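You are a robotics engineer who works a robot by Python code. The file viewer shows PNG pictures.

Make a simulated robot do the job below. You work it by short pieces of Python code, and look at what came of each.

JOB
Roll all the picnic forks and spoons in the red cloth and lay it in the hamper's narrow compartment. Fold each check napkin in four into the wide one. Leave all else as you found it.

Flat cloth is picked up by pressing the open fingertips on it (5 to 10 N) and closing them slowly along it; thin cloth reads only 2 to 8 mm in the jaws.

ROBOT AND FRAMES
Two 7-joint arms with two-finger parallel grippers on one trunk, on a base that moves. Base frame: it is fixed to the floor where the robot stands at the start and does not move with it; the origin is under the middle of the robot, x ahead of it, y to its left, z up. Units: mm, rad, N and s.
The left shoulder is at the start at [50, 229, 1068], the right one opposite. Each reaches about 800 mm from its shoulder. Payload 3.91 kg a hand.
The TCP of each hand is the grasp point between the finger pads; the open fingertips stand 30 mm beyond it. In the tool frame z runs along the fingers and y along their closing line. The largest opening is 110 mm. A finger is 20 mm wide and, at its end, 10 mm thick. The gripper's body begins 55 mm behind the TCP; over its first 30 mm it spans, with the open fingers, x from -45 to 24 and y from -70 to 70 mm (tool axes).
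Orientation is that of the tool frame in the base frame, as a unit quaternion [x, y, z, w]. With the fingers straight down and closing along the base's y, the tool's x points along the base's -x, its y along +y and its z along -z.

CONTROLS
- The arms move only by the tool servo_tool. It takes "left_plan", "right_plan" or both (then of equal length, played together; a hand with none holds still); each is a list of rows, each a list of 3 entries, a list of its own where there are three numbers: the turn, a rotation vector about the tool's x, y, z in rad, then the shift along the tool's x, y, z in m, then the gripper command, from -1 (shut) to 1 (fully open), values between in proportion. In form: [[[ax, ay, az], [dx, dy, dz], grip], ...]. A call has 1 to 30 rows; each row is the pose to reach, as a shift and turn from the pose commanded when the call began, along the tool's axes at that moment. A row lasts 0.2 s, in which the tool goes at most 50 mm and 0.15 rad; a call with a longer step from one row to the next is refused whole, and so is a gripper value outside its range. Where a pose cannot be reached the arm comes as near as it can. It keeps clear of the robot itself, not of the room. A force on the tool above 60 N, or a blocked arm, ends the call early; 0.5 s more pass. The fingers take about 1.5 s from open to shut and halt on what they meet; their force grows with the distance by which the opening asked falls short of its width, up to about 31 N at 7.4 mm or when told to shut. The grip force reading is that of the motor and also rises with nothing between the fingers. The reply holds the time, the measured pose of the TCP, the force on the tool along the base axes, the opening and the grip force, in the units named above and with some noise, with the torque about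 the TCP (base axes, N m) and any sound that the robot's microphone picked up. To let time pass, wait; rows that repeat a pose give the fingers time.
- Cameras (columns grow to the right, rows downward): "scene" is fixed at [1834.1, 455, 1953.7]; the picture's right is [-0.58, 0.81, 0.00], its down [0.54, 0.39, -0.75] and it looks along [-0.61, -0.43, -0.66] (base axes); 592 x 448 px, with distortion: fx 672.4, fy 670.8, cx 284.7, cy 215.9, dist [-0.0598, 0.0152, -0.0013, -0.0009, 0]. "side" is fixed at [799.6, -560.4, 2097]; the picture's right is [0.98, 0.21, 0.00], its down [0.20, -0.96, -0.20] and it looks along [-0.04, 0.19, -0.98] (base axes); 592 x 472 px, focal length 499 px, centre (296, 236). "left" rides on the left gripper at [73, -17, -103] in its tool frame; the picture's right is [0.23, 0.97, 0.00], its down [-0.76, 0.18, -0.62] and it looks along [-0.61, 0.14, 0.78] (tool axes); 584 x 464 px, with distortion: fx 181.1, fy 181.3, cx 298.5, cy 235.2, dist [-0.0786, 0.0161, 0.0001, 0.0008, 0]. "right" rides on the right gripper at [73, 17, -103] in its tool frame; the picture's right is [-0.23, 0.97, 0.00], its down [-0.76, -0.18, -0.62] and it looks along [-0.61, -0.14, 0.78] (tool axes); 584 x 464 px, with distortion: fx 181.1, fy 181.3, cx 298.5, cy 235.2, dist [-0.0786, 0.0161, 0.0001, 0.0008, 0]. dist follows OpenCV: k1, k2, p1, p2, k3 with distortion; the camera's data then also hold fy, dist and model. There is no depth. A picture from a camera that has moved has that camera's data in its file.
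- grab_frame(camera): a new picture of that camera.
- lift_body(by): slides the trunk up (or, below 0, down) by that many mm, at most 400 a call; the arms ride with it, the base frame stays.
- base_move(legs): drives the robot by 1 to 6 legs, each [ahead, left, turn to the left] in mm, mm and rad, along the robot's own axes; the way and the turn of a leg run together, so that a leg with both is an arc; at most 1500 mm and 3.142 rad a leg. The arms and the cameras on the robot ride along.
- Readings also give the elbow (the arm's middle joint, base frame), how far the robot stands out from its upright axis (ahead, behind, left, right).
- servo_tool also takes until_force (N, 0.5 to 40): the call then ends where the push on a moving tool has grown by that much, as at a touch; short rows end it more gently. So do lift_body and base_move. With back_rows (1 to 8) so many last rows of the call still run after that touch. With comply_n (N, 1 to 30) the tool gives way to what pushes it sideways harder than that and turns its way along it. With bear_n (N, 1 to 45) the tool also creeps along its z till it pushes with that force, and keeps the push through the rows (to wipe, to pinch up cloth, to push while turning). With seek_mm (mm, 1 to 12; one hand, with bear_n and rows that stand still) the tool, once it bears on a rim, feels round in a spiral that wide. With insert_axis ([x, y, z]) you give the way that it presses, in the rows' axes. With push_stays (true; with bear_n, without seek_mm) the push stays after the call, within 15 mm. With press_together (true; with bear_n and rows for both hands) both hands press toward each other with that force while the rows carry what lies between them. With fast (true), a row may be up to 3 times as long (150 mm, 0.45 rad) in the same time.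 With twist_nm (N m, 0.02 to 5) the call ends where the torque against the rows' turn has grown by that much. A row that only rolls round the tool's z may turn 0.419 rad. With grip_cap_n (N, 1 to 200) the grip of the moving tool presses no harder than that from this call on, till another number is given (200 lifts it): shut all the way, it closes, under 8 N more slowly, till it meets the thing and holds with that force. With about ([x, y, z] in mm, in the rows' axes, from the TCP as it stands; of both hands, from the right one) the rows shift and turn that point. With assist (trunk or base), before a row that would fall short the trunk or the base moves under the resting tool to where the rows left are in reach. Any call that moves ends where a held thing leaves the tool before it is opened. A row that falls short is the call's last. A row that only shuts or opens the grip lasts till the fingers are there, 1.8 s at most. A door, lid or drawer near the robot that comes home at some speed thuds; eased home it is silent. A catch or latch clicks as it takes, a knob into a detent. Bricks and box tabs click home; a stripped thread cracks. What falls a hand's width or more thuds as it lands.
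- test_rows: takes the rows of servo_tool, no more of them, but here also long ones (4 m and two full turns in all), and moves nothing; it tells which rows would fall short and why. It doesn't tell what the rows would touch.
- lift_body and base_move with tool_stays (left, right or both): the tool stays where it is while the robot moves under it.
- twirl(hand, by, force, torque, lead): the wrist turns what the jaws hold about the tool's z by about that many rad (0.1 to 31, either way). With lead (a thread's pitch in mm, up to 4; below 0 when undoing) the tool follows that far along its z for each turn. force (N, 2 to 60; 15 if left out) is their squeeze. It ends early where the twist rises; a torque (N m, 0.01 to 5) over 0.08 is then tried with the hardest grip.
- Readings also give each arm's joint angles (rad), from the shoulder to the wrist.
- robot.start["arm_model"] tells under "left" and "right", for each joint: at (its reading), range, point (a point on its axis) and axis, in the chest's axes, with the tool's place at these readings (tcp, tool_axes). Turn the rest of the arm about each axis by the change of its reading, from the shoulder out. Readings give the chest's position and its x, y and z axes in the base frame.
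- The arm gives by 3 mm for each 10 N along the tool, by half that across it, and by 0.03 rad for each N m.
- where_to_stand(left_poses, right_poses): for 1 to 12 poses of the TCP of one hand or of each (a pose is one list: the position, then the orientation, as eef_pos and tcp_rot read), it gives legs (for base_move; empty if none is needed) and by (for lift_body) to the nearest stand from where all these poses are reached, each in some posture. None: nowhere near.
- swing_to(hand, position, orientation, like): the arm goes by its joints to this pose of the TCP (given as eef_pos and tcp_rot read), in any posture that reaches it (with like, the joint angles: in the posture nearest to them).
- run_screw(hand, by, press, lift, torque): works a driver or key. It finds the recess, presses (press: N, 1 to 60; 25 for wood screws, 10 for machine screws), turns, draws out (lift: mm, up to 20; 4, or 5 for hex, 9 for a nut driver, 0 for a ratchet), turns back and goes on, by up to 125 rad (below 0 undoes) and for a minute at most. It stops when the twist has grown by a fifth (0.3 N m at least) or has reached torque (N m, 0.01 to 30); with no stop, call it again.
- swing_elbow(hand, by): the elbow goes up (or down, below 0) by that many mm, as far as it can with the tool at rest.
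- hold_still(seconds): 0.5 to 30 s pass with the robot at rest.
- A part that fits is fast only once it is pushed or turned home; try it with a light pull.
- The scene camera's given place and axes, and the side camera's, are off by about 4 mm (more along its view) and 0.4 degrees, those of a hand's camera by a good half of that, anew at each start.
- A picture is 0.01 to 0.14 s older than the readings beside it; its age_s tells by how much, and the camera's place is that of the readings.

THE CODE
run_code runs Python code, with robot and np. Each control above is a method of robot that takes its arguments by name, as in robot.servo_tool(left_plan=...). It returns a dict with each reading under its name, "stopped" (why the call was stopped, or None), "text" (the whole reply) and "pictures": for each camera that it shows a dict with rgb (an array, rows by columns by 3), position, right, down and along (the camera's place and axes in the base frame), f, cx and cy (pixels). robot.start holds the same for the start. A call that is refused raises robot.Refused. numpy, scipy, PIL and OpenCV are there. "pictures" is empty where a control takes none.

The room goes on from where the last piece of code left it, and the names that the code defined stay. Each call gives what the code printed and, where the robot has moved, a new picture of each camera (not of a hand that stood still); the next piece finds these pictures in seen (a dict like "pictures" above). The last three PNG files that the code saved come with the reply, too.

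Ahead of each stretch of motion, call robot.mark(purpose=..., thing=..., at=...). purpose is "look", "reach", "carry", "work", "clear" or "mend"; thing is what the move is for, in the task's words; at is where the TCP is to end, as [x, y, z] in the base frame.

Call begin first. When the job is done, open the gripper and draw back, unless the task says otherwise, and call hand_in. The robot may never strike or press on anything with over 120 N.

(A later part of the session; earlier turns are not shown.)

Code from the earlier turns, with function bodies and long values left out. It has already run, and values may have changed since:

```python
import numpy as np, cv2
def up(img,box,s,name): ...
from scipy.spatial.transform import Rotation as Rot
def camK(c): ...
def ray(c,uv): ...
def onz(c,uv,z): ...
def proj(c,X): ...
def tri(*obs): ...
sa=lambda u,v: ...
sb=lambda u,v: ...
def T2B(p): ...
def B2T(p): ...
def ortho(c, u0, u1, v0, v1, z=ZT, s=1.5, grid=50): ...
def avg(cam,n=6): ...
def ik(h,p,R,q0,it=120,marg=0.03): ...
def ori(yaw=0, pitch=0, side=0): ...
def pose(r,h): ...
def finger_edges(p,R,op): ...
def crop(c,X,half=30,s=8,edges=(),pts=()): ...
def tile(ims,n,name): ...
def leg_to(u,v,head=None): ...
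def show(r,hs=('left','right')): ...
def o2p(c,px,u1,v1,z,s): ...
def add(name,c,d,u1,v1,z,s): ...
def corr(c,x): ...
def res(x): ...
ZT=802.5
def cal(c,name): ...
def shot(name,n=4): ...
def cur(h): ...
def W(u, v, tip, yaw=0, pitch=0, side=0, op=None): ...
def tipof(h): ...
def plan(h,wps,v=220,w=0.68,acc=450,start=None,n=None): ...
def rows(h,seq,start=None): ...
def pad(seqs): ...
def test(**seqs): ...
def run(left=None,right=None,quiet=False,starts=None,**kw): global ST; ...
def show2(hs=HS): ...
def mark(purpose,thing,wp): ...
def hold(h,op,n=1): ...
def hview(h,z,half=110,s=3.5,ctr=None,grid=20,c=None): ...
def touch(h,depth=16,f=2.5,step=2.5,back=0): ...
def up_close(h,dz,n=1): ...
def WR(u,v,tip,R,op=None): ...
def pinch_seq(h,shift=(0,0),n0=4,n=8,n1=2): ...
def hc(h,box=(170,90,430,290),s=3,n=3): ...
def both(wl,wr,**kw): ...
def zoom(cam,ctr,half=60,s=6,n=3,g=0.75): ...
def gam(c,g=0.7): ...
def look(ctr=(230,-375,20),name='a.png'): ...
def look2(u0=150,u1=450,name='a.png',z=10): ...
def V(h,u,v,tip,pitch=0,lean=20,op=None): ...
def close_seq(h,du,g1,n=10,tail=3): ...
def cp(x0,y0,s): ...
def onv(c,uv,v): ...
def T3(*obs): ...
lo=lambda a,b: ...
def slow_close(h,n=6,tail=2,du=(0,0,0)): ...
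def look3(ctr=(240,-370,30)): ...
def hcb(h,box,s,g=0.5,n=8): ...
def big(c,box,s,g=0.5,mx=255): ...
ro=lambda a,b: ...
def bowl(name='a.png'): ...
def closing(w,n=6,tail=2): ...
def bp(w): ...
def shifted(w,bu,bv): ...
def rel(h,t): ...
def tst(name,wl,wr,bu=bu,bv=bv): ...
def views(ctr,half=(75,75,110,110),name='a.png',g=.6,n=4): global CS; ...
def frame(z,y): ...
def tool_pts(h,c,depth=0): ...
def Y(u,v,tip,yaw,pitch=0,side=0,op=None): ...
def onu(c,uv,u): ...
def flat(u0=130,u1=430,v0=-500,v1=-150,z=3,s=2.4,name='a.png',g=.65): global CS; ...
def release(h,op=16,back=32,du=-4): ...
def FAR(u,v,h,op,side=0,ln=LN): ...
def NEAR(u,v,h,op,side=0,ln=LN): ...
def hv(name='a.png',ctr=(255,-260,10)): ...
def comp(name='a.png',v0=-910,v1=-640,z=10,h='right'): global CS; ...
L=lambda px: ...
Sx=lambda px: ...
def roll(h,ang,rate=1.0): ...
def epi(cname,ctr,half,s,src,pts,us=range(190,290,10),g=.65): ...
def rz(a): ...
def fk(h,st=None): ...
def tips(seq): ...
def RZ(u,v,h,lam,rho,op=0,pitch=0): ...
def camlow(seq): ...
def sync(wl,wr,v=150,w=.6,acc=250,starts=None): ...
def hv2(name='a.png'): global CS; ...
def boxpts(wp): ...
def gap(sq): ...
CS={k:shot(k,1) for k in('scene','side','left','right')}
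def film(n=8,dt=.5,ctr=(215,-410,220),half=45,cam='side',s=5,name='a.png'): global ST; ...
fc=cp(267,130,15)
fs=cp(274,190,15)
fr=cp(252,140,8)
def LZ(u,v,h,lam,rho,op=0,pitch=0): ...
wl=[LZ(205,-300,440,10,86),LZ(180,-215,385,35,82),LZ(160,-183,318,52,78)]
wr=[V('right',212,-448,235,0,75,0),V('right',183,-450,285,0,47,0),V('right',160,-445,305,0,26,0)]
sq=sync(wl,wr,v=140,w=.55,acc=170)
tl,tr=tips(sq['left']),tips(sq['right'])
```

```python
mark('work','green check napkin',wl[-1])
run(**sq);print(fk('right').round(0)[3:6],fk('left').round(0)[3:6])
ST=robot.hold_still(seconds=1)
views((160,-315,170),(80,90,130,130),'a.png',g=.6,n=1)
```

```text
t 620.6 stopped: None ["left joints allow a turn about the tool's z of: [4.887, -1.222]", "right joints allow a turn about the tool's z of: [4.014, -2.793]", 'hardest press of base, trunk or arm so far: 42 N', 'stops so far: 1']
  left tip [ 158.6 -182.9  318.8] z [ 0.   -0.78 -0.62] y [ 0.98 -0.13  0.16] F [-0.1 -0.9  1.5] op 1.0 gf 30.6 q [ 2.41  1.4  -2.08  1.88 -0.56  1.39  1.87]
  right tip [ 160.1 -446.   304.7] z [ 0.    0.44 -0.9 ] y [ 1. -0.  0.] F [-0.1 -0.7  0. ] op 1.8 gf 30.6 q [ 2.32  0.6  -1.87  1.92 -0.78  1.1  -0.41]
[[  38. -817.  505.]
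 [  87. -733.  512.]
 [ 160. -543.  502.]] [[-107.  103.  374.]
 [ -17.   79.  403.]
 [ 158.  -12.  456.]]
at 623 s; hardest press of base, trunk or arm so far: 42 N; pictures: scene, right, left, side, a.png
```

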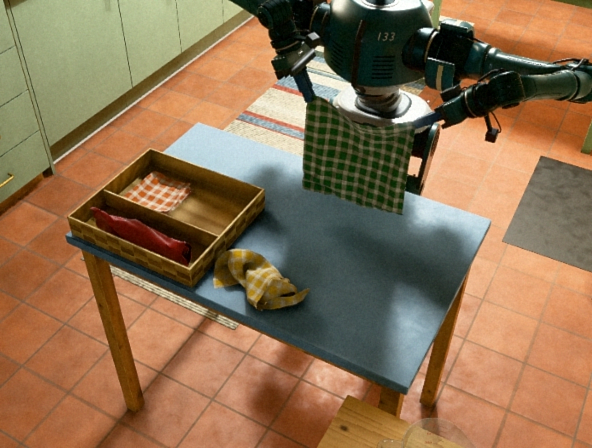

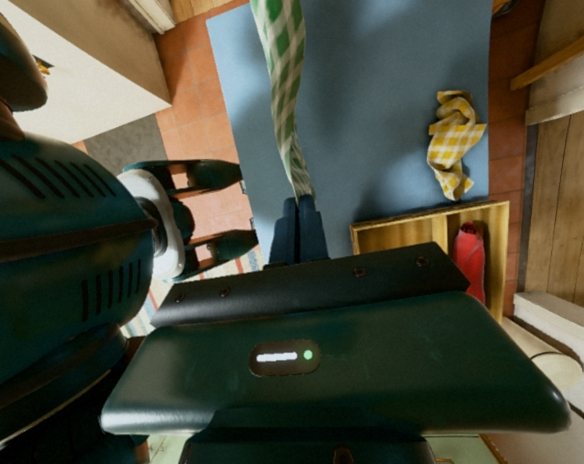

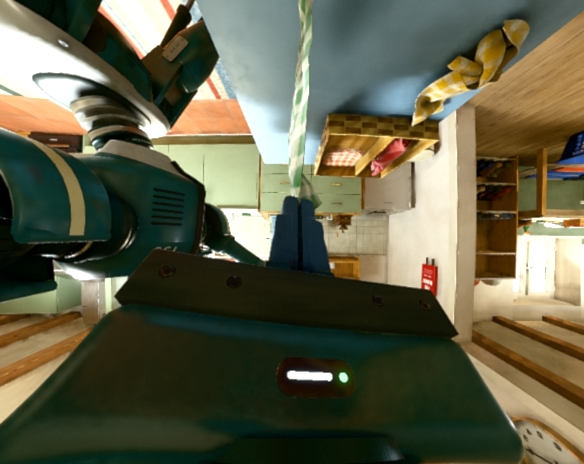

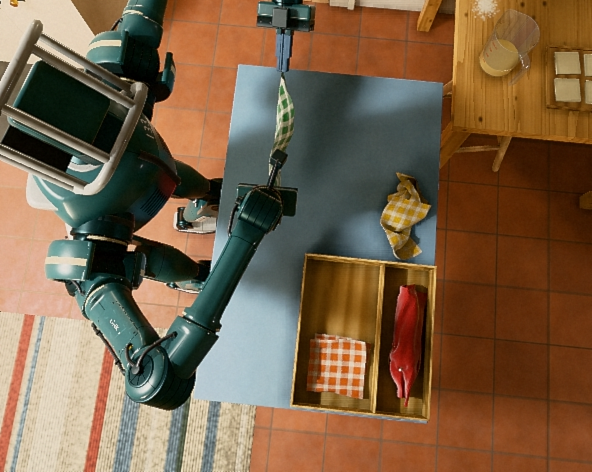

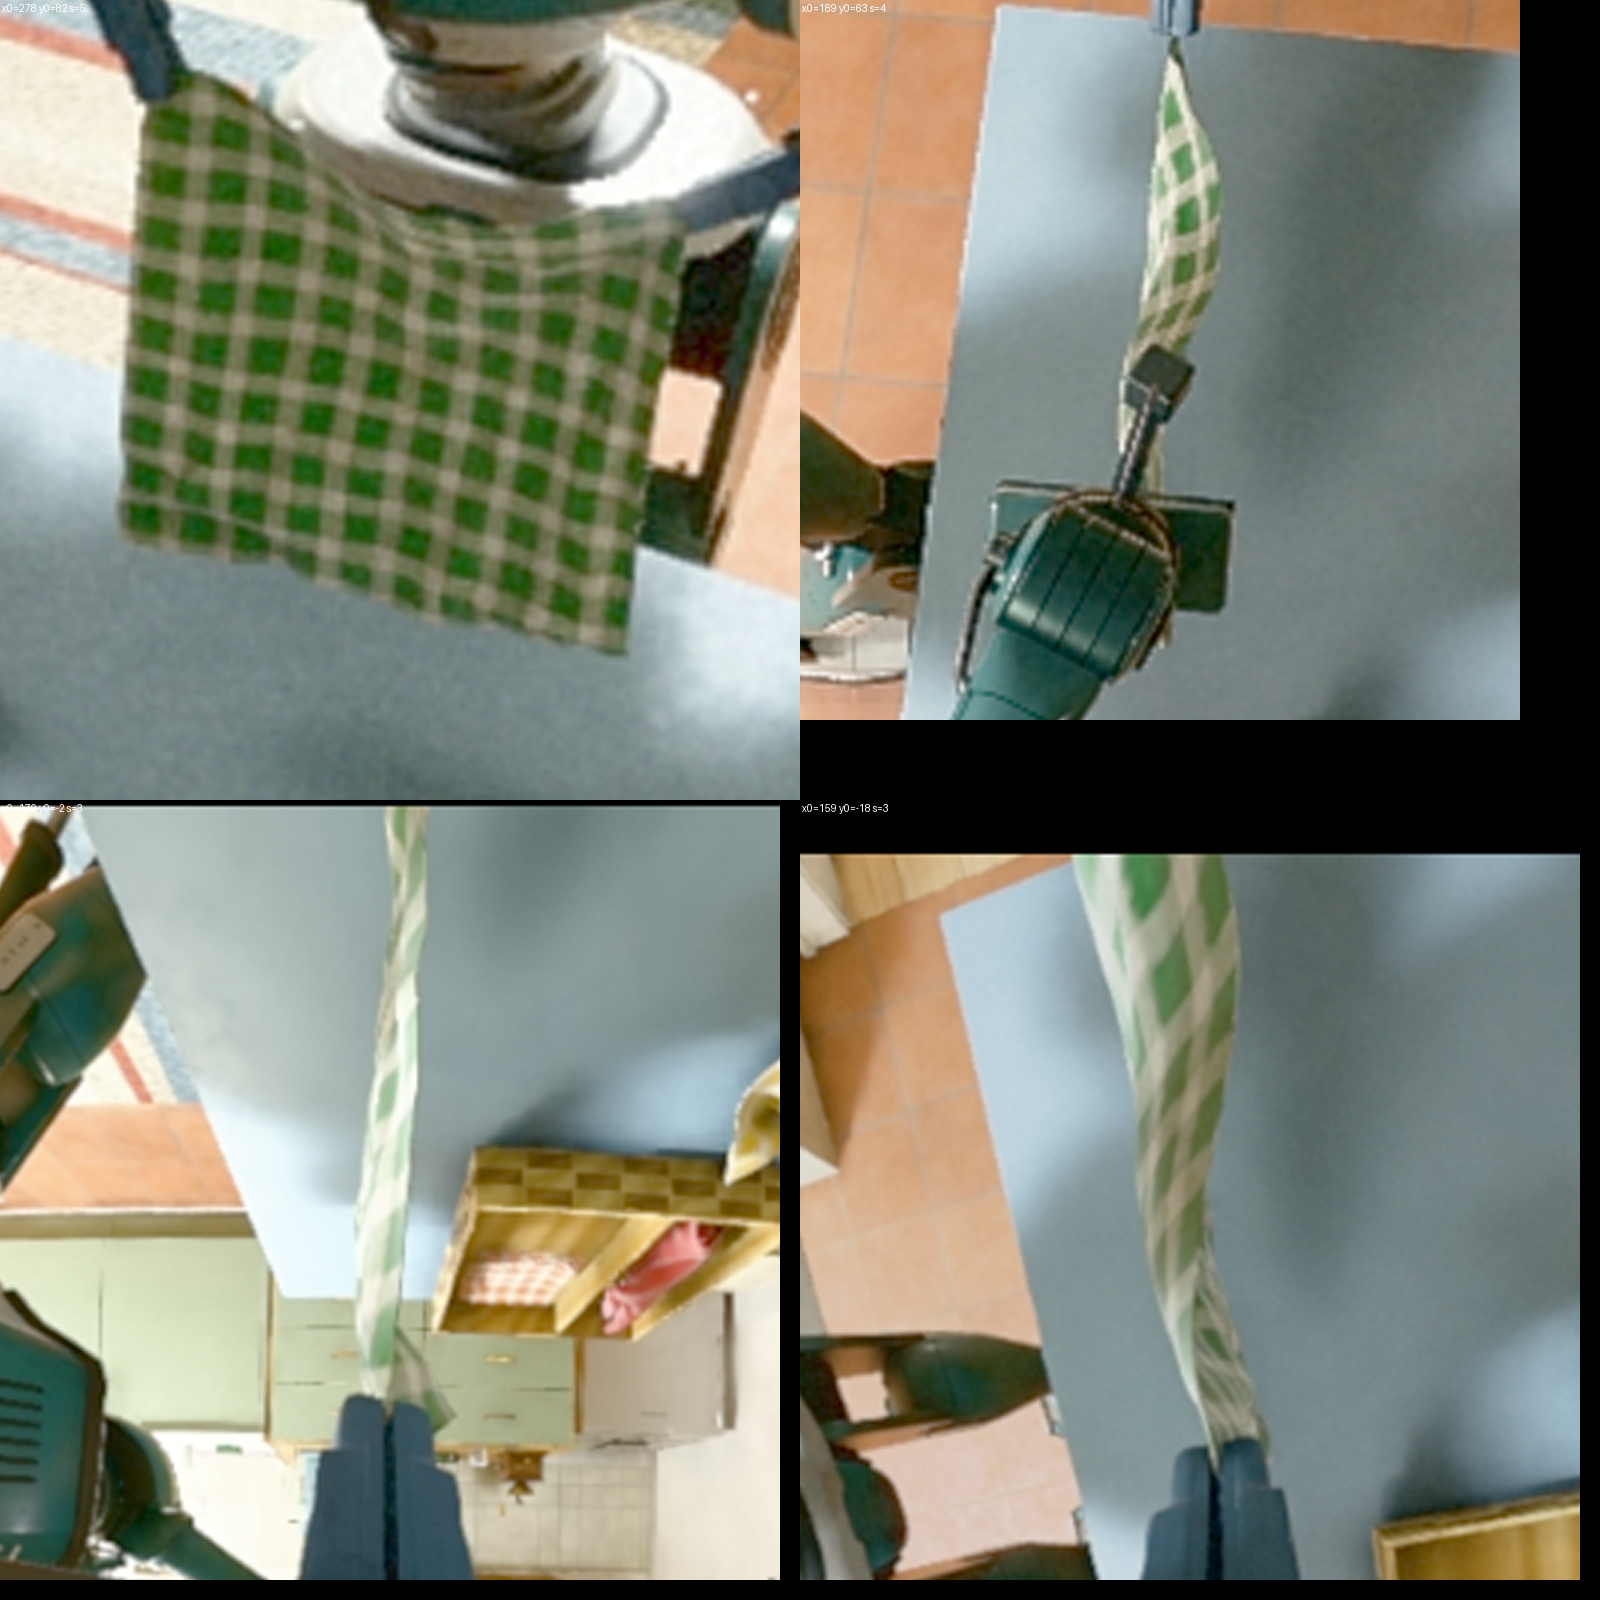

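```python
fa=cp(278,82,5)
for nm,pt in [('botR',(125,540)),('botL',(627,655)),('midR',(130,300)),('midL',(655,400)),('topmid',(430,215)),('botmid',(400,605))]:
    print(nm,np.round(onu(CS['scene'],fa(*pt),156),0))
```

```text
botR [ 156. -465.   19.]
botL [ 156. -186.   58.]
midR [ 156. -465.  175.]
midL [ 156. -191.  213.]
topmid [ 156. -310.  277.]
botmid [ 156. -307.   40.]
at 623 s; hardest press of base, trunk or arm so far: 42 N; pictures: none, as the robot has not moved
```

```python
print((B2T(onz(CS['side'],cp(189,63,4)(365,645),ZT+47))-[0,0,ZT]).round(0))
path=[(172,290),(195,262),(245,208),(305,148),(350,100)]
wl=[LZ(u,-179,h,lam,rho,0,pt) for (u,h),lam,rho,pt in zip(path,(52,52,50,48,45),(80,84,86,76,58),(0,0,0,0,5))]
wr=[V('right',u,-446,h-13,pt,26,0) for (u,h),pt in zip(path,(-3,-6,-10,-8,-2))]
sq=sync(wl,wr,v=100,w=.5,acc=130)
print(camlow(sq['left'])[-3:],camlow(sq['right'])[-3:]);test(**sq)
```

```text
[ 174. -459.   47.]
[(124, None), (115, None), (111, None)] [(150, 150), (144, 144), (141, 141)]
18 rows: every row is in reach
at 623 s; hardest press of base, trunk or arm so far: 42 N; pictures: scene, side
```

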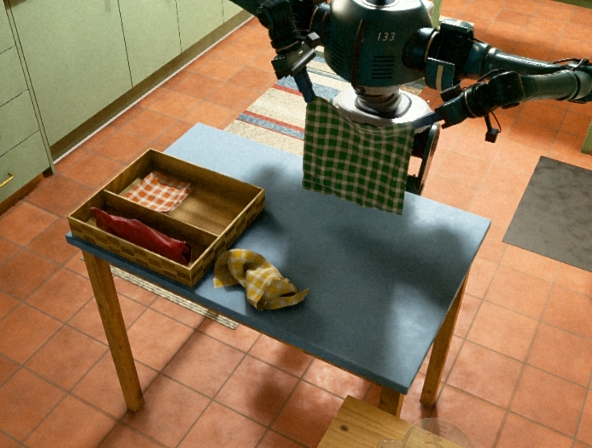

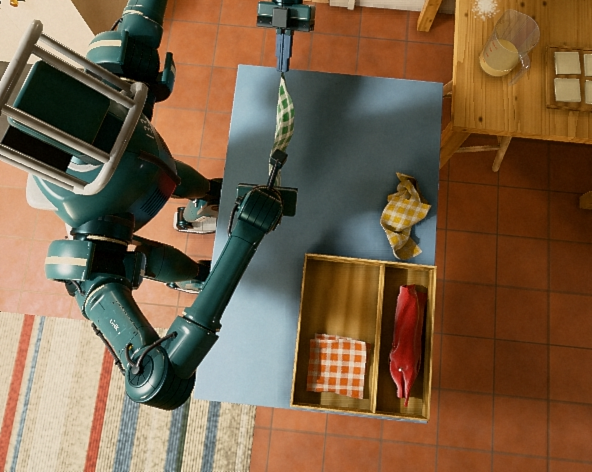

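```python
path=[(168,288),(196,268),(228,243),(270,200),(320,147),(362,100)]
wl=[LZ(u,-179,h,lam,rho,0,pt) for (u,h),lam,rho,pt in zip(path,(52,52,52,50,48,45),(80,83,86,86,76,58),(0,0,0,0,0,5))]
wr=[V('right',u,-446,h-11,pt,26,0) for (u,h),pt in zip(path,(-3,-6,-9,-10,-8,-2))]
sq=sync(wl,wr,v=100,w=.5,acc=130);test(**sq)
mark('work','green check napkin',wl[-1])
run(**sq);print(fk('right').round(0)[3:6],fk('left').round(0)[3:6])
flat(110,410,-490,-140)
```

```text
19 rows: every row is in reach
t 626.9 stopped: None ["left joints allow a turn about the tool's z of: [4.014, -2.269]", "right joints allow a turn about the tool's z of: [4.189, -2.094]", 'hardest press of base, trunk or arm so far: 42 N', 'stops so far: 1']
  left tip [ 362.4 -179.7  100.6] z [ 0.06 -0.71 -0.7 ] y [ 0.81 -0.37  0.45] F [-0.5 -0.9  1.5] op 1.0 gf 30.8 q [ 1.66  0.82 -2.01  1.08 -0.49  1.15  0.87]
  right tip [ 361.6 -445.    88.4] z [-0.03  0.44 -0.9 ] y [ 1.    0.   -0.03] F [-0.2 -0.8  0.1] op 1.8 gf 30.8 q [ 1.69  0.28 -1.96  1.08 -0.89  1.06 -0.98]
[[ 140. -725.  356.]
 [ 223. -676.  337.]
 [ 369. -542.  286.]] [[ 62.  16. 339.]
 [157.  16. 315.]
 [348. -23. 255.]]
at 627 s; hardest press of base, trunk or arm so far: 42 N; pictures: scene, right, left, side, a.png
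```

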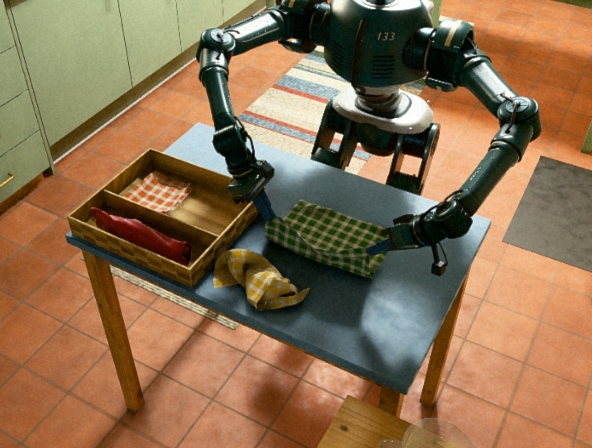

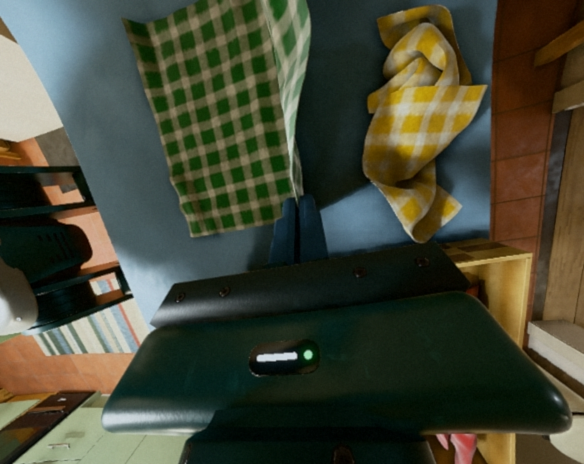

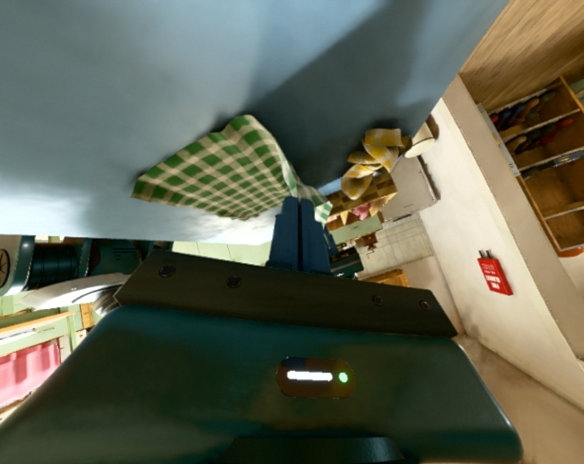

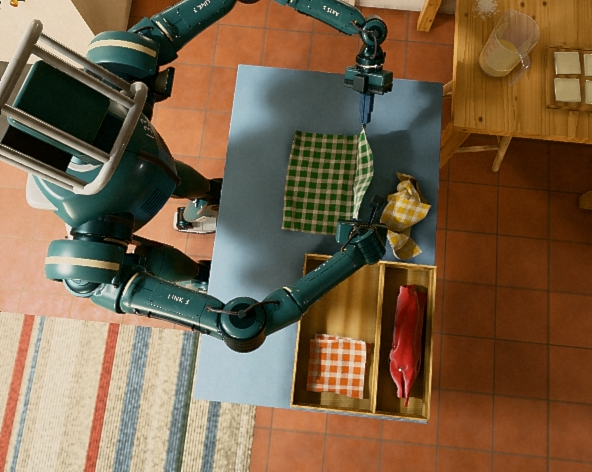

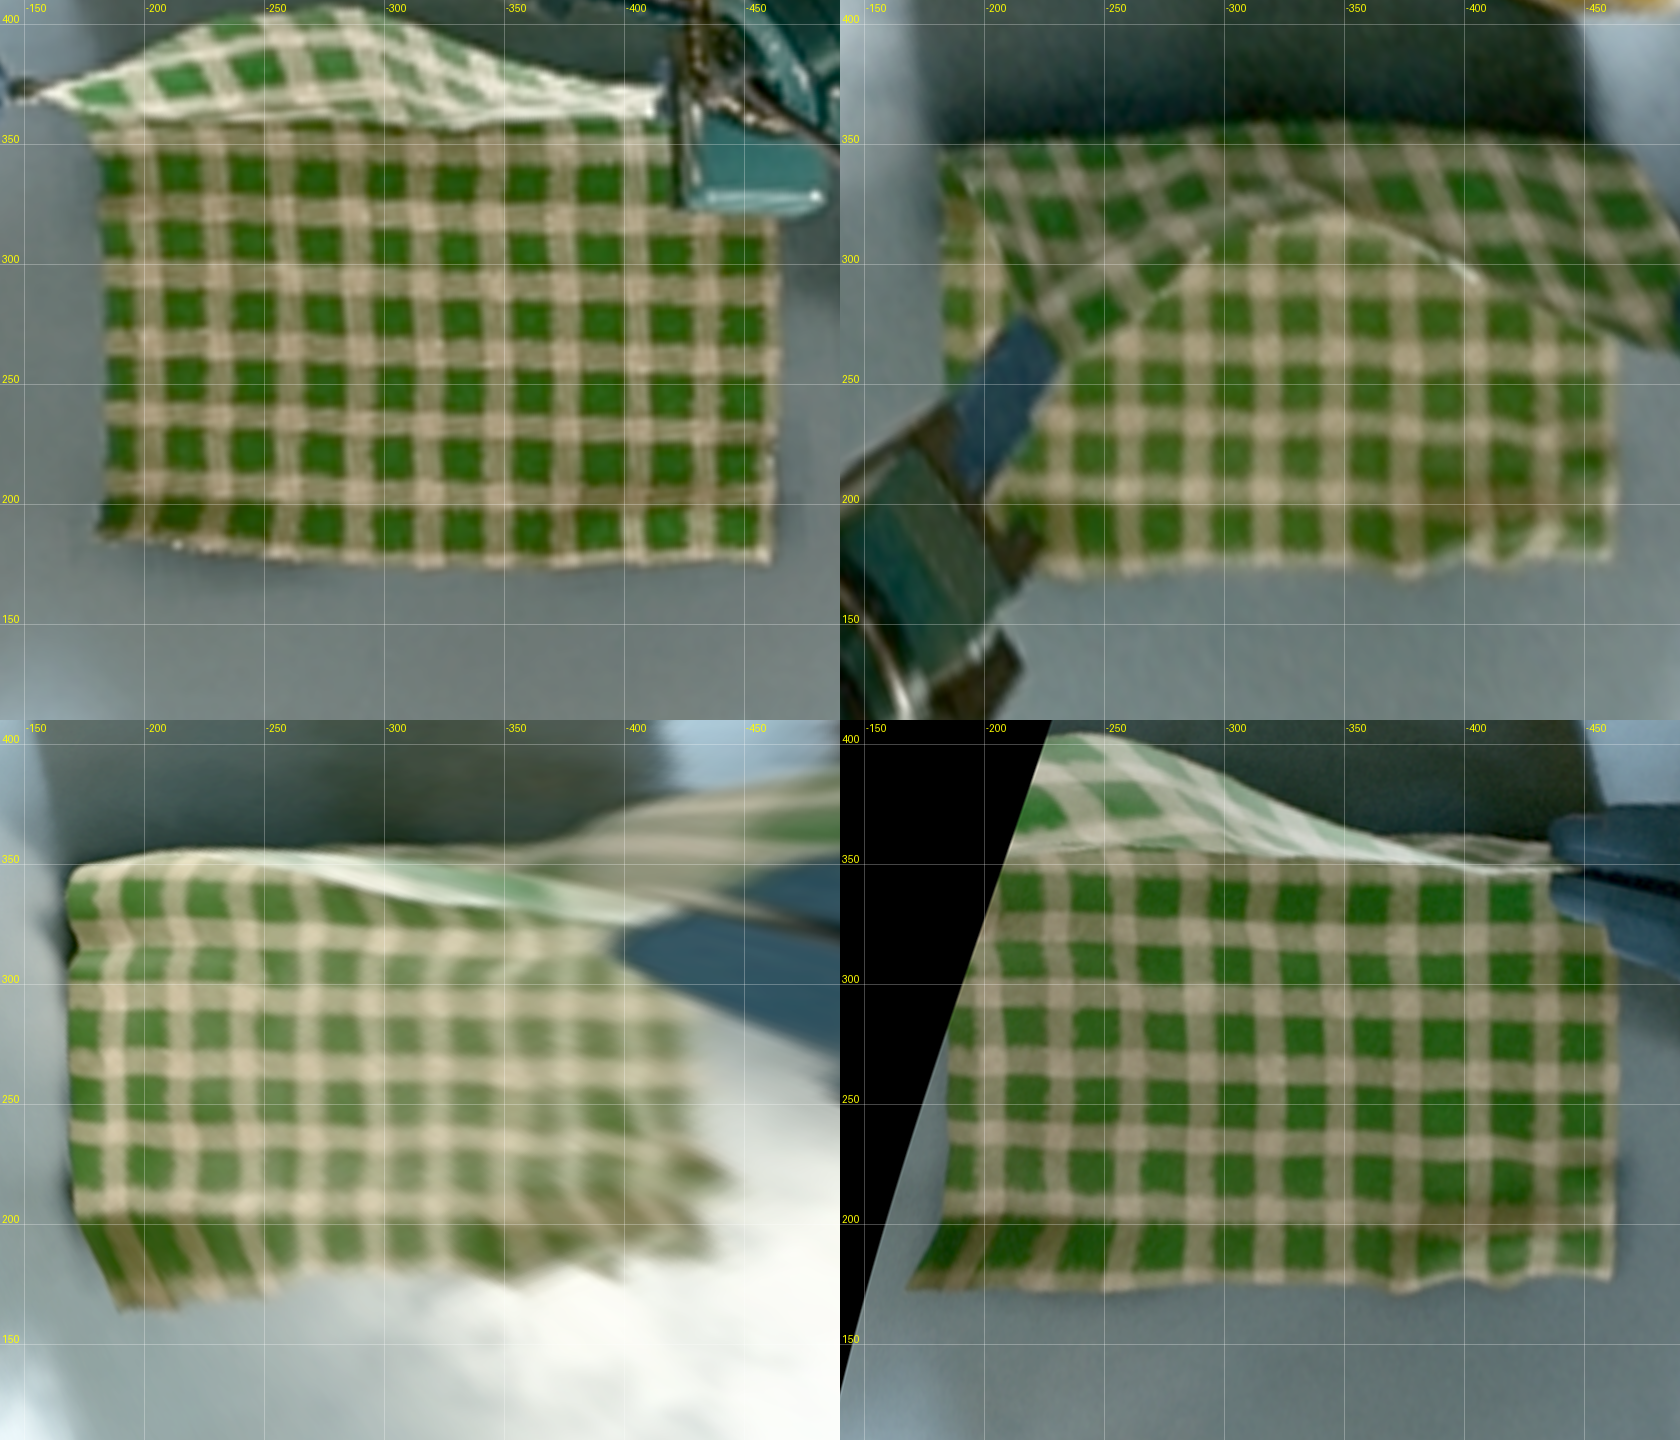

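```python
wl=[LZ(322,-165,116,44,42,0,10),LZ(268,-161,103,43,28,0,14),LZ(226,-161,64,42,15,0,17),LZ(187,-162,16,42,8,0,18)]
wr=[V('right',314,-439,104,8,26,0),V('right',260,-436,92,18,26,0),V('right',220,-436,58,26,26,0),V('right',188,-437,15,30,26,0)]
sq=sync(wl,wr,v=100,w=.5,acc=150)
print(camlow(sq['left'])[-3:],camlow(sq['right'])[-3:]);test(**sq)
mark('work','green check napkin',wl[-1])
run(**sq);print(fk('right').round(0)[3:6],fk('left').round(0)[3:6])
flat(110,410,-490,-140)
```

```text
[(33, None), (21, None), (16, None)] [(43, None), (32, None), (27, None)]
15 rows: every row is in reach
t 630.5 stopped: None ["left joints allow a turn about the tool's z of: [2.967, -3.142]", "right joints allow a turn about the tool's z of: [4.014, -4.014]", 'hardest press of base, trunk or arm so far: 42 N', 'stops so far: 1']
  left tip [ 186.9 -161.8   15.2] z [ 0.23 -0.67 -0.71] y [-0.07 -0.74  0.67] F [-0.4 -0.8  1.3] op 1.0 gf 31.4 q [ 1.56  1.42 -2.08  1.92 -0.88  0.62 -0.06]
  right tip [ 188.  -436.8   15.7] z [ 0.45  0.43 -0.78] y [ 0.87 -0.    0.5 ] F [ 0.5 -0.4 -0.6] op 1.8 gf 31.0 q [ 1.59  0.53 -2.12  2.2  -2.65  0.86  0.47]
[[ 114. -800.  321.]
 [ 119. -714.  274.]
 [  89. -532.  187.]] [[-98. 105. 316.]
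 [-17.  79. 267.]
 [137. -14. 171.]]
at 630 s; hardest press of base, trunk or arm so far: 42 N; pictures: scene, right, left, side, a.png
```

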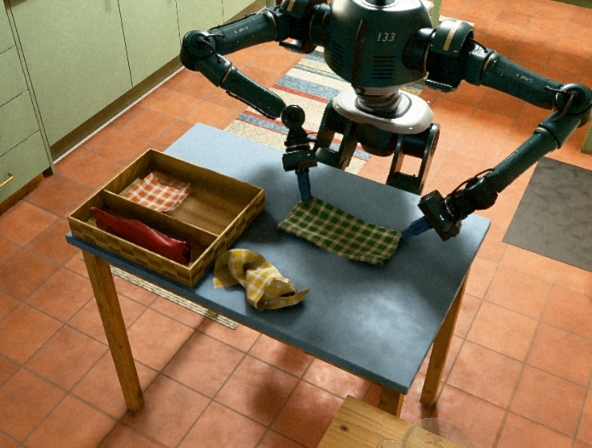

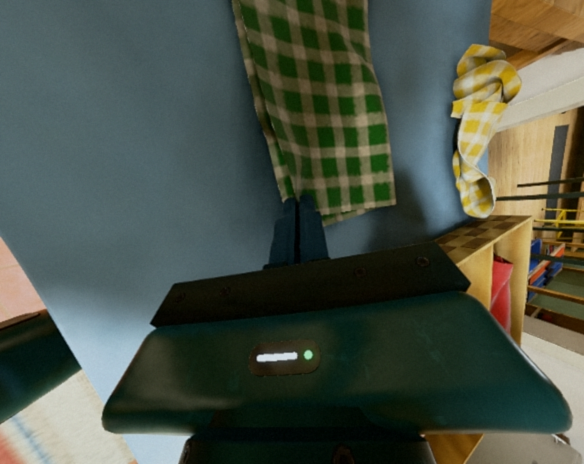

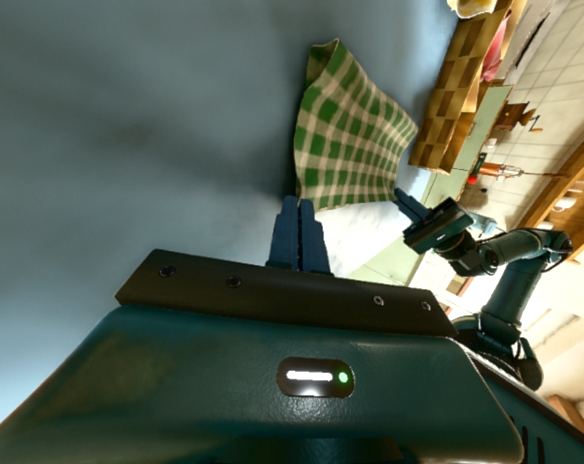

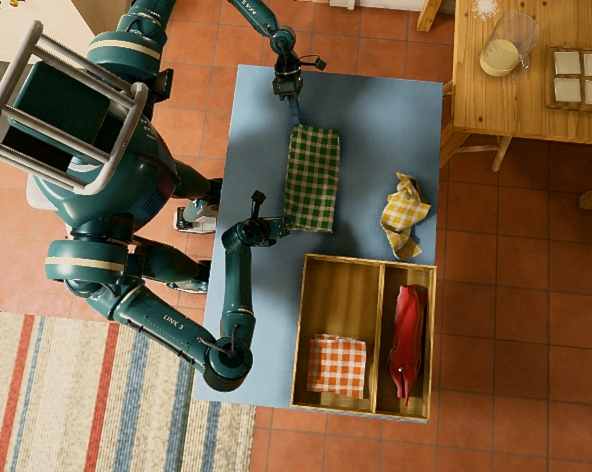

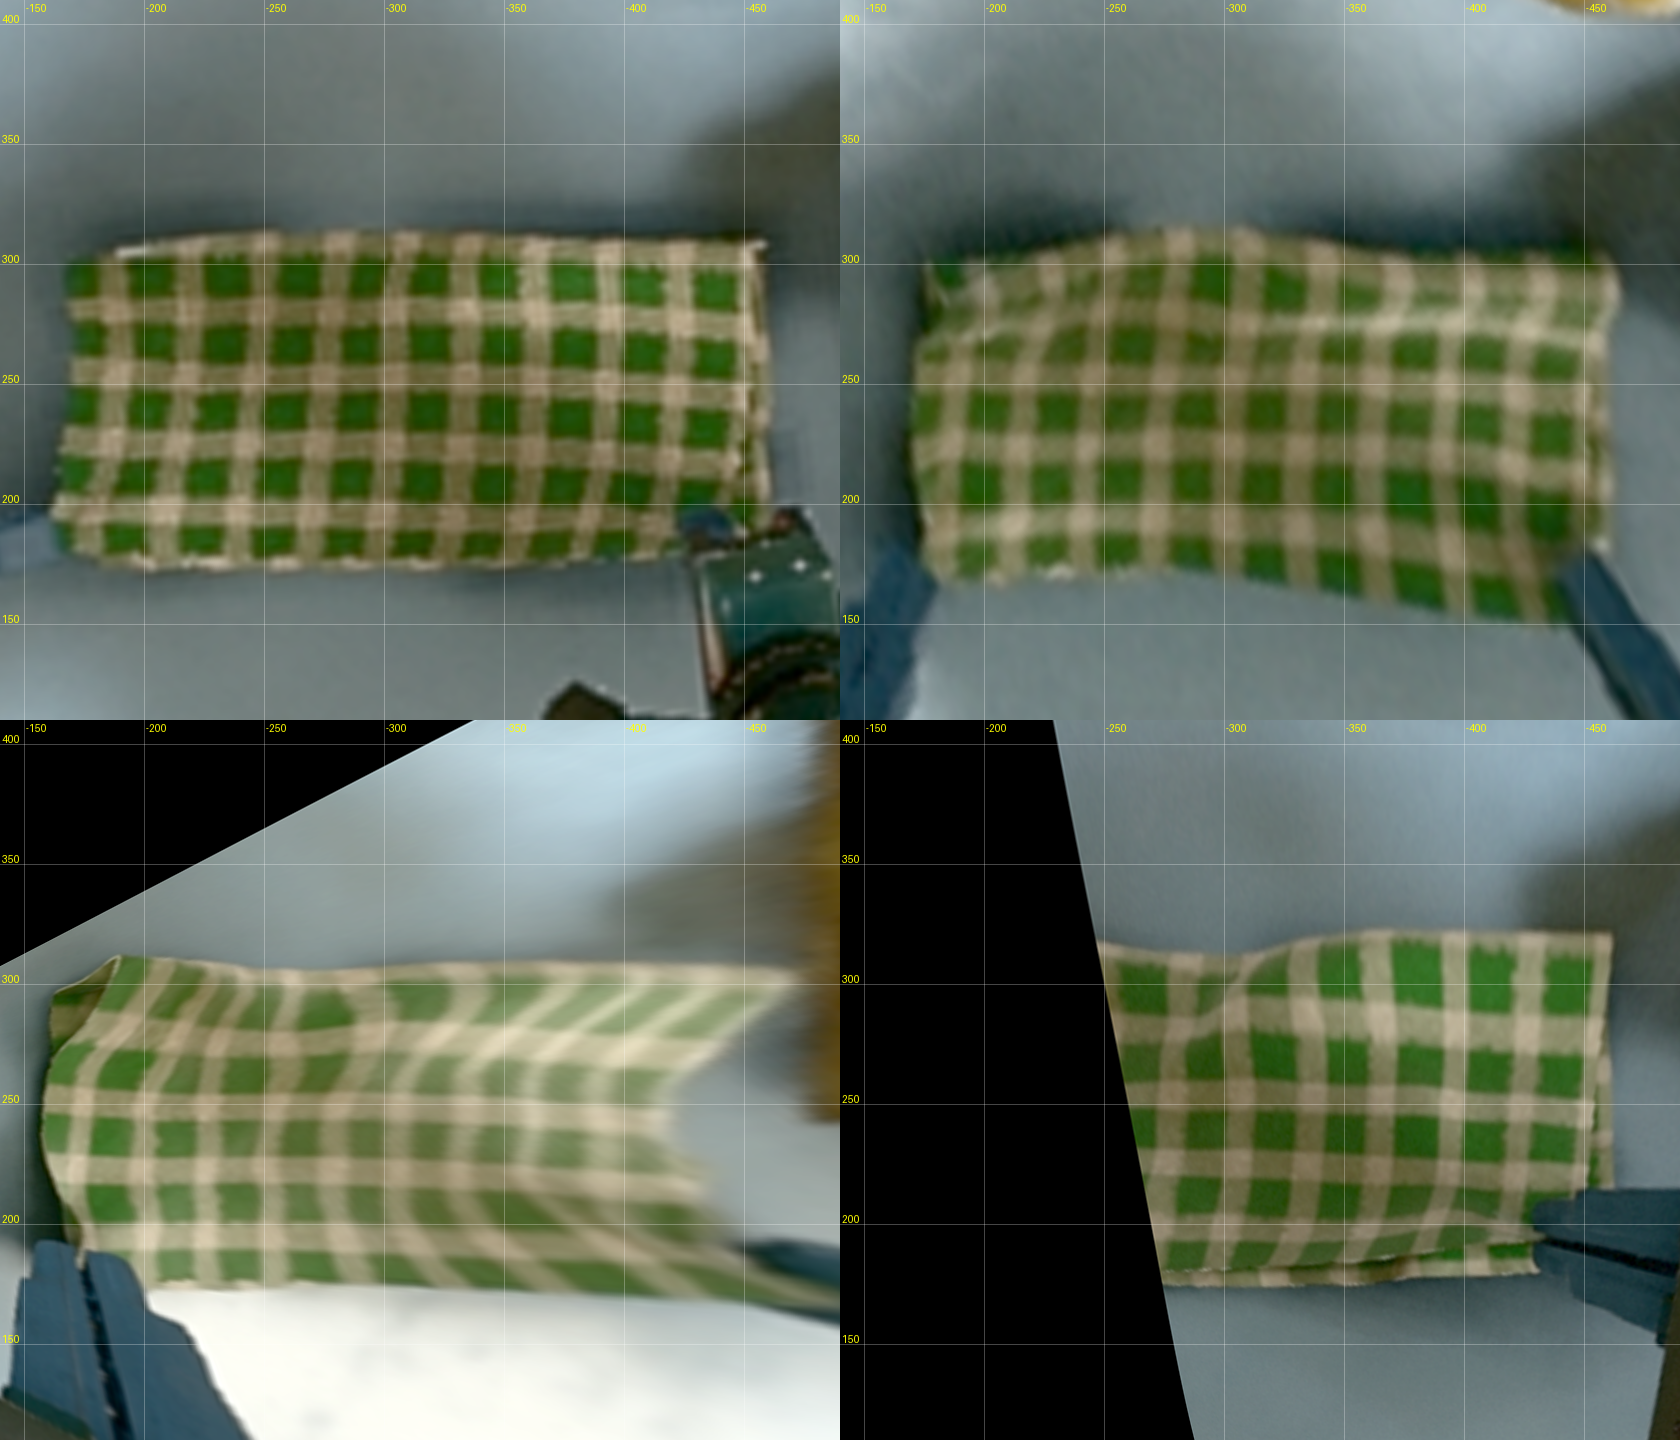

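```python
aL,eL=release('left',op=14,back=32,du=-2)
aR,eR=release('right',op=16,back=34,du=-4)
wl=[eL,W(215,-165,85,180,8,-26,28),W(270,-270,100,180,-2,-8,34),FAR(300,-395,75,38,0,4)]
wr=[eR,W(168,-455,75,-65,20,16,26),W(175,-450,85,-28,9,7,34),NEAR(187,-440,70,38,1.8,4)]
s3=sync(wl,wr,v=190,w=.7,acc=350,starts={'left':aL[-1],'right':aR[-1]})
sq={'left':aL+s3['left'],'right':aR+s3['right']}
print(gap(sq));test(**sq)
```

```text
[249, 254, 267, 283, 256, 224, 200, 186, 168, 136, 106, 83, 53, 18, 25, 33, 35]
17 rows: every row is in reach
at 630 s; hardest press of base, trunk or arm so far: 42 N; pictures: scene, side
```

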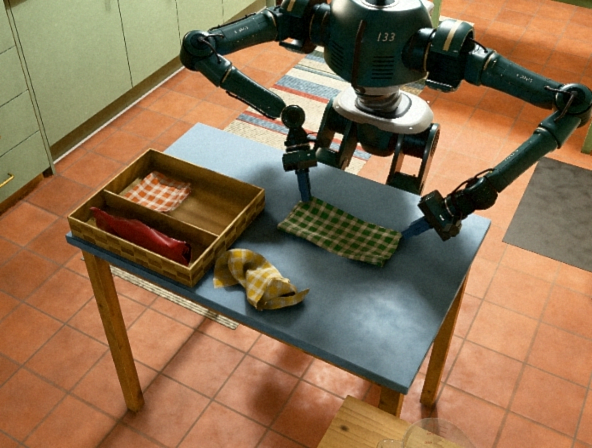

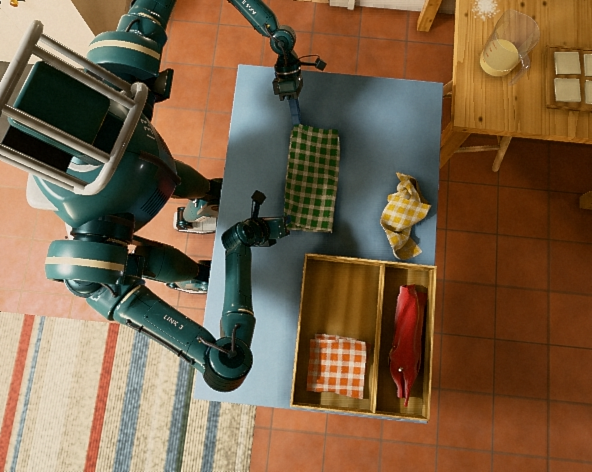

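```python
wl=[eL,W(225,-160,85,180,8,-26,28),W(290,-265,100,180,-3,-8,34),FAR(304,-395,75,38,0,4)]
s3=sync(wl,wr,v=190,w=.7,acc=350,starts={'left':aL[-1],'right':aR[-1]})
sq={'left':aL+s3['left'],'right':aR+s3['right']}
print(gap(sq))
mark('clear','green check napkin',wr[-1])
run(**sq);print(fk('right').round(0)[3:6],fk('left').round(0)[3:6])
flat(110,410,-490,-140)
```

```text
[249, 254, 267, 283, 257, 229, 209, 198, 176, 147, 121, 95, 60, 31, 35, 39, 39]
t 634.3 stopped: None ["left joints allow a turn about the tool's z of: [4.014, -2.269]", "right joints allow a turn about the tool's z of: [5.061, -1.396]", 'hardest press of base, trunk or arm so far: 42 N', 'stops so far: 1']
  left tip [ 304.  -395.5   74.8] z [-0.07 -0.   -1.  ] y [ 0. -1.  0.] F [-0.3 -0.7  0.6] op 35.9 gf 0.0 q [ 1.76  0.17 -1.99  1.24 -1.2   1.31  0.97]
  right tip [ 187.3 -440.4   70.4] z [ 0.07  0.03 -1.  ] y [-0.    1.    0.03] F [ 0.1 -0.4 -0.4] op 36.7 gf 0.0 q [ 1.96  0.22 -2.12  1.87 -1.38  1.   -1.63]
[[ 125. -707.  435.]
 [ 153. -623.  392.]
 [ 171. -448.  289.]] [[ 143. -165.  376.]
 [ 211. -233.  354.]
 [ 319. -395.  295.]]
at 634 s; hardest press of base, trunk or arm so far: 42 N; pictures: scene, right, left, side, a.png
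```

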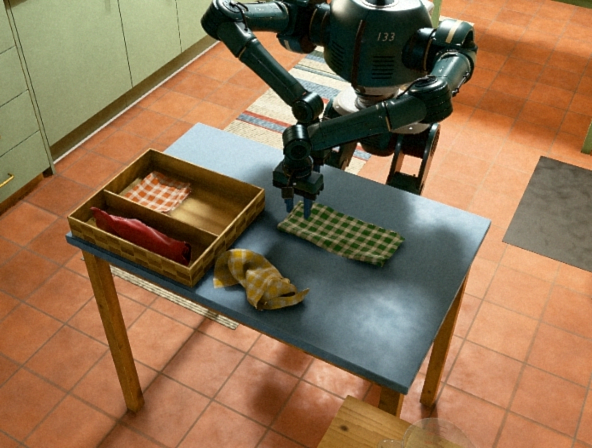

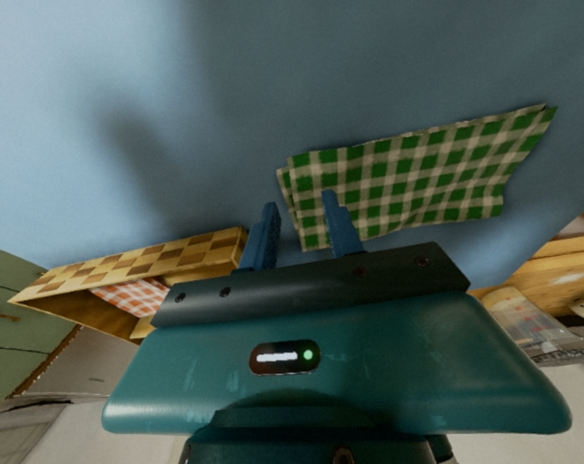

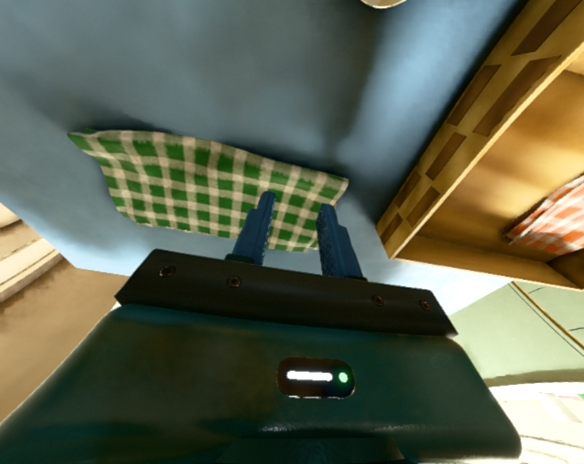

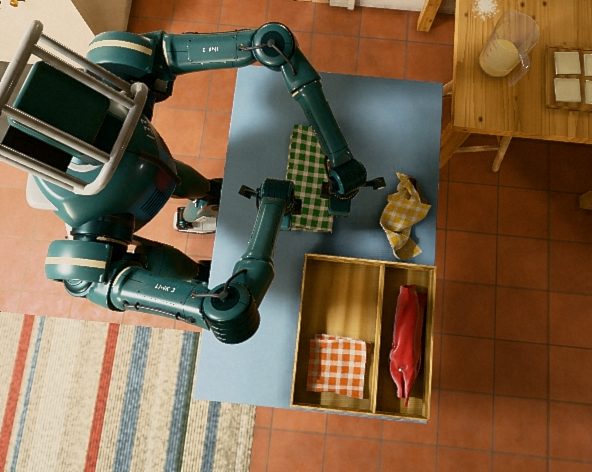

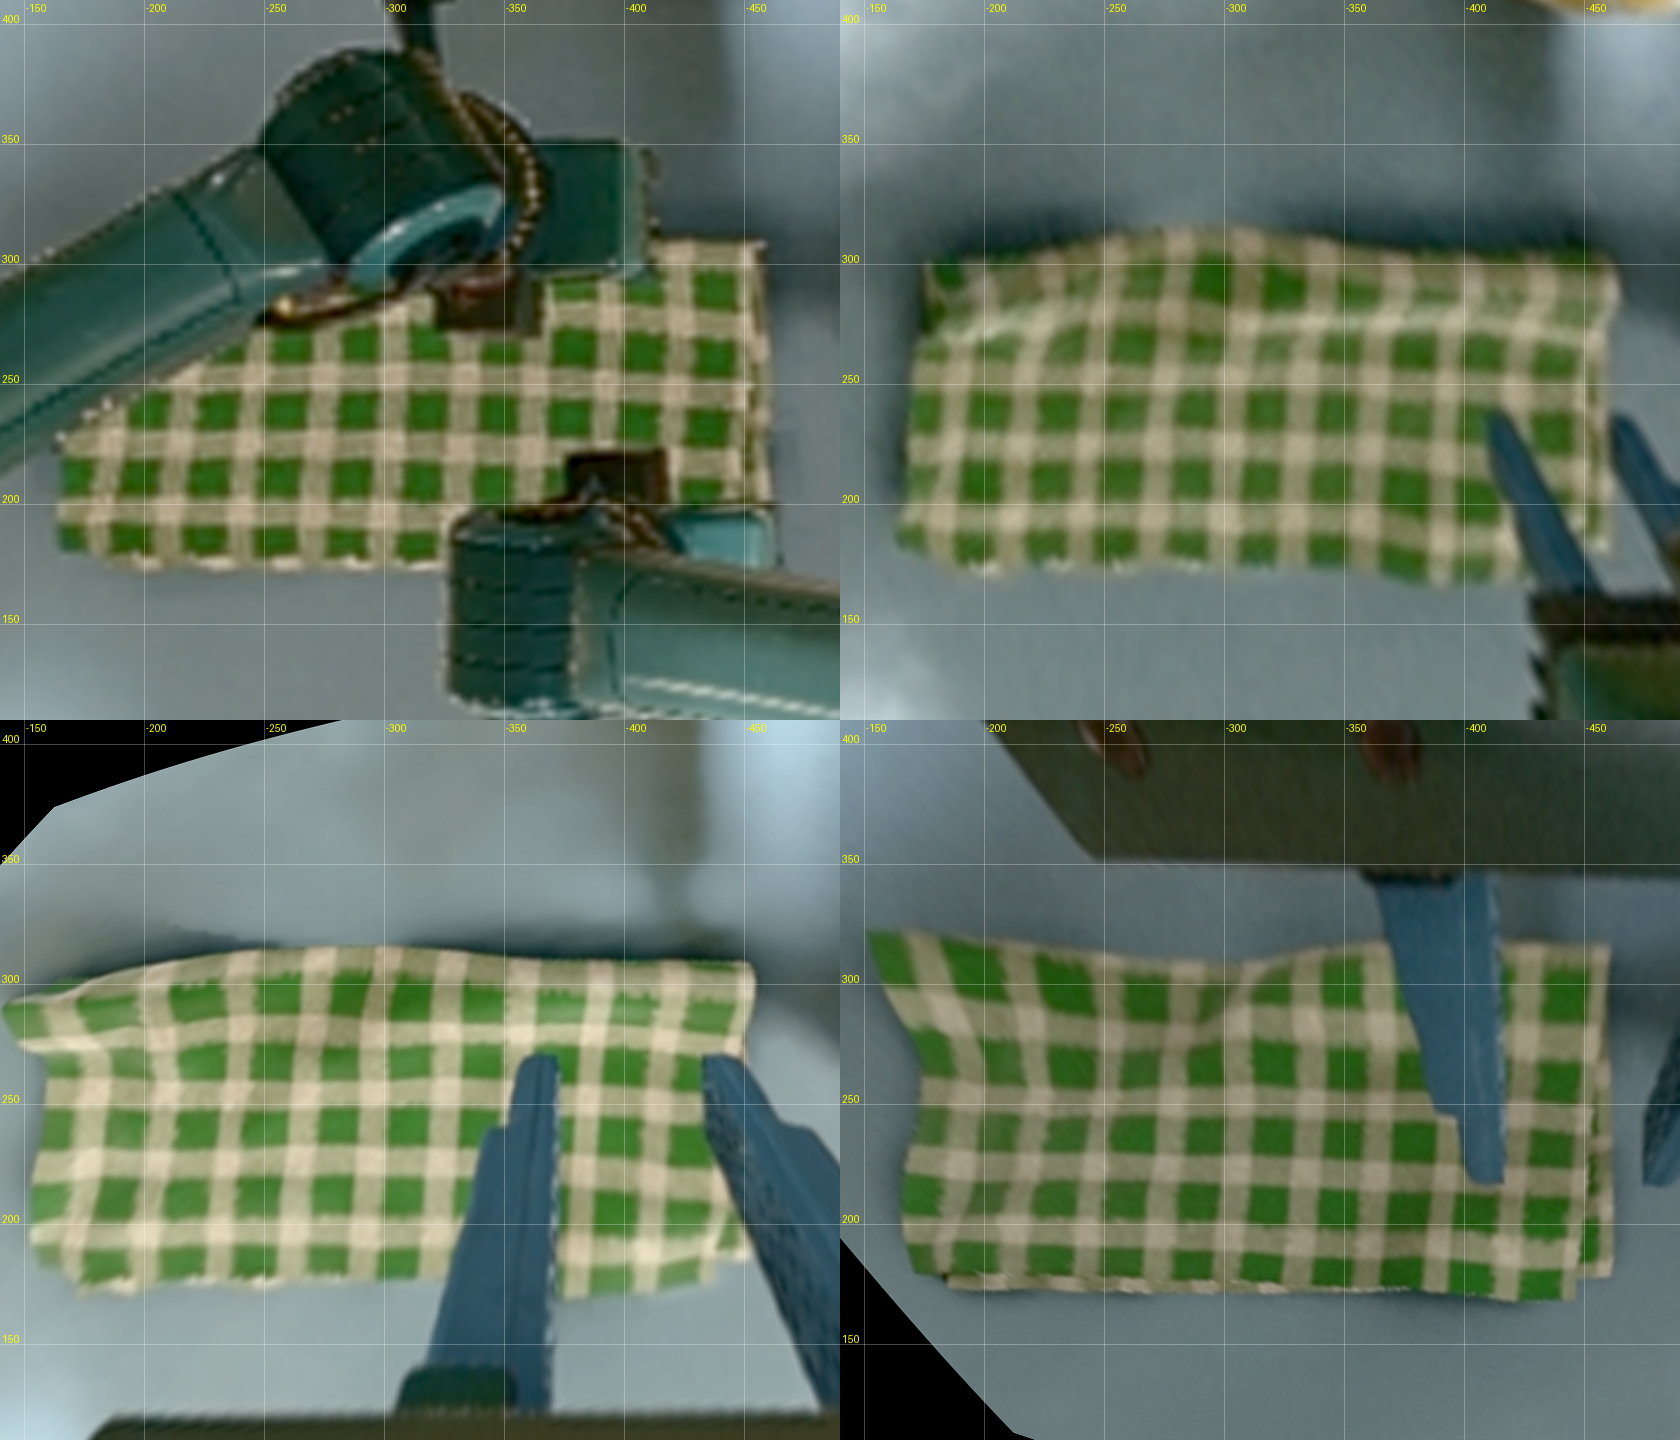

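```python
wl=[FAR(301,-417,35,38,-0.3,4),FAR(300,-420.5,4.5,38,-0.3,4)]
wr=[NEAR(191,-434,35,38,1.8,4),NEAR(191,-432,6.5,38,1.8,4)]
sq=sync(wl,wr,v=90,w=.5,acc=150)
mark('reach','green check napkin',wr[-1])
run(**sq)
hv2()
```

```text
t 635.9 stopped: None ["left joints allow a turn about the tool's z of: [4.014, -2.094]", "right joints allow a turn about the tool's z of: [4.712, -1.396]", 'hardest press of base, trunk or arm so far: 42 N', 'stops so far: 1']
  left tip [ 300.3 -419.4    5. ] z [-0.07 -0.   -1.  ] y [ 0. -1.  0.] F [ 0.1 -0.7  0.8] op 35.9 gf 0.0 q [ 1.62  0.08 -2.03  1.14 -1.26  1.22  0.98]
  right tip [ 190.4 -431.5    6.3] z [ 0.06  0.03 -1.  ] y [-0.    1.    0.03] F [ 0.3 -0.3 -0.4] op 36.7 gf 0.1 q [ 1.84  0.13 -2.2   1.78 -1.47  0.91 -1.59]
at 636 s; hardest press of base, trunk or arm so far: 42 N; pictures: scene, right, left, side, a.png
```

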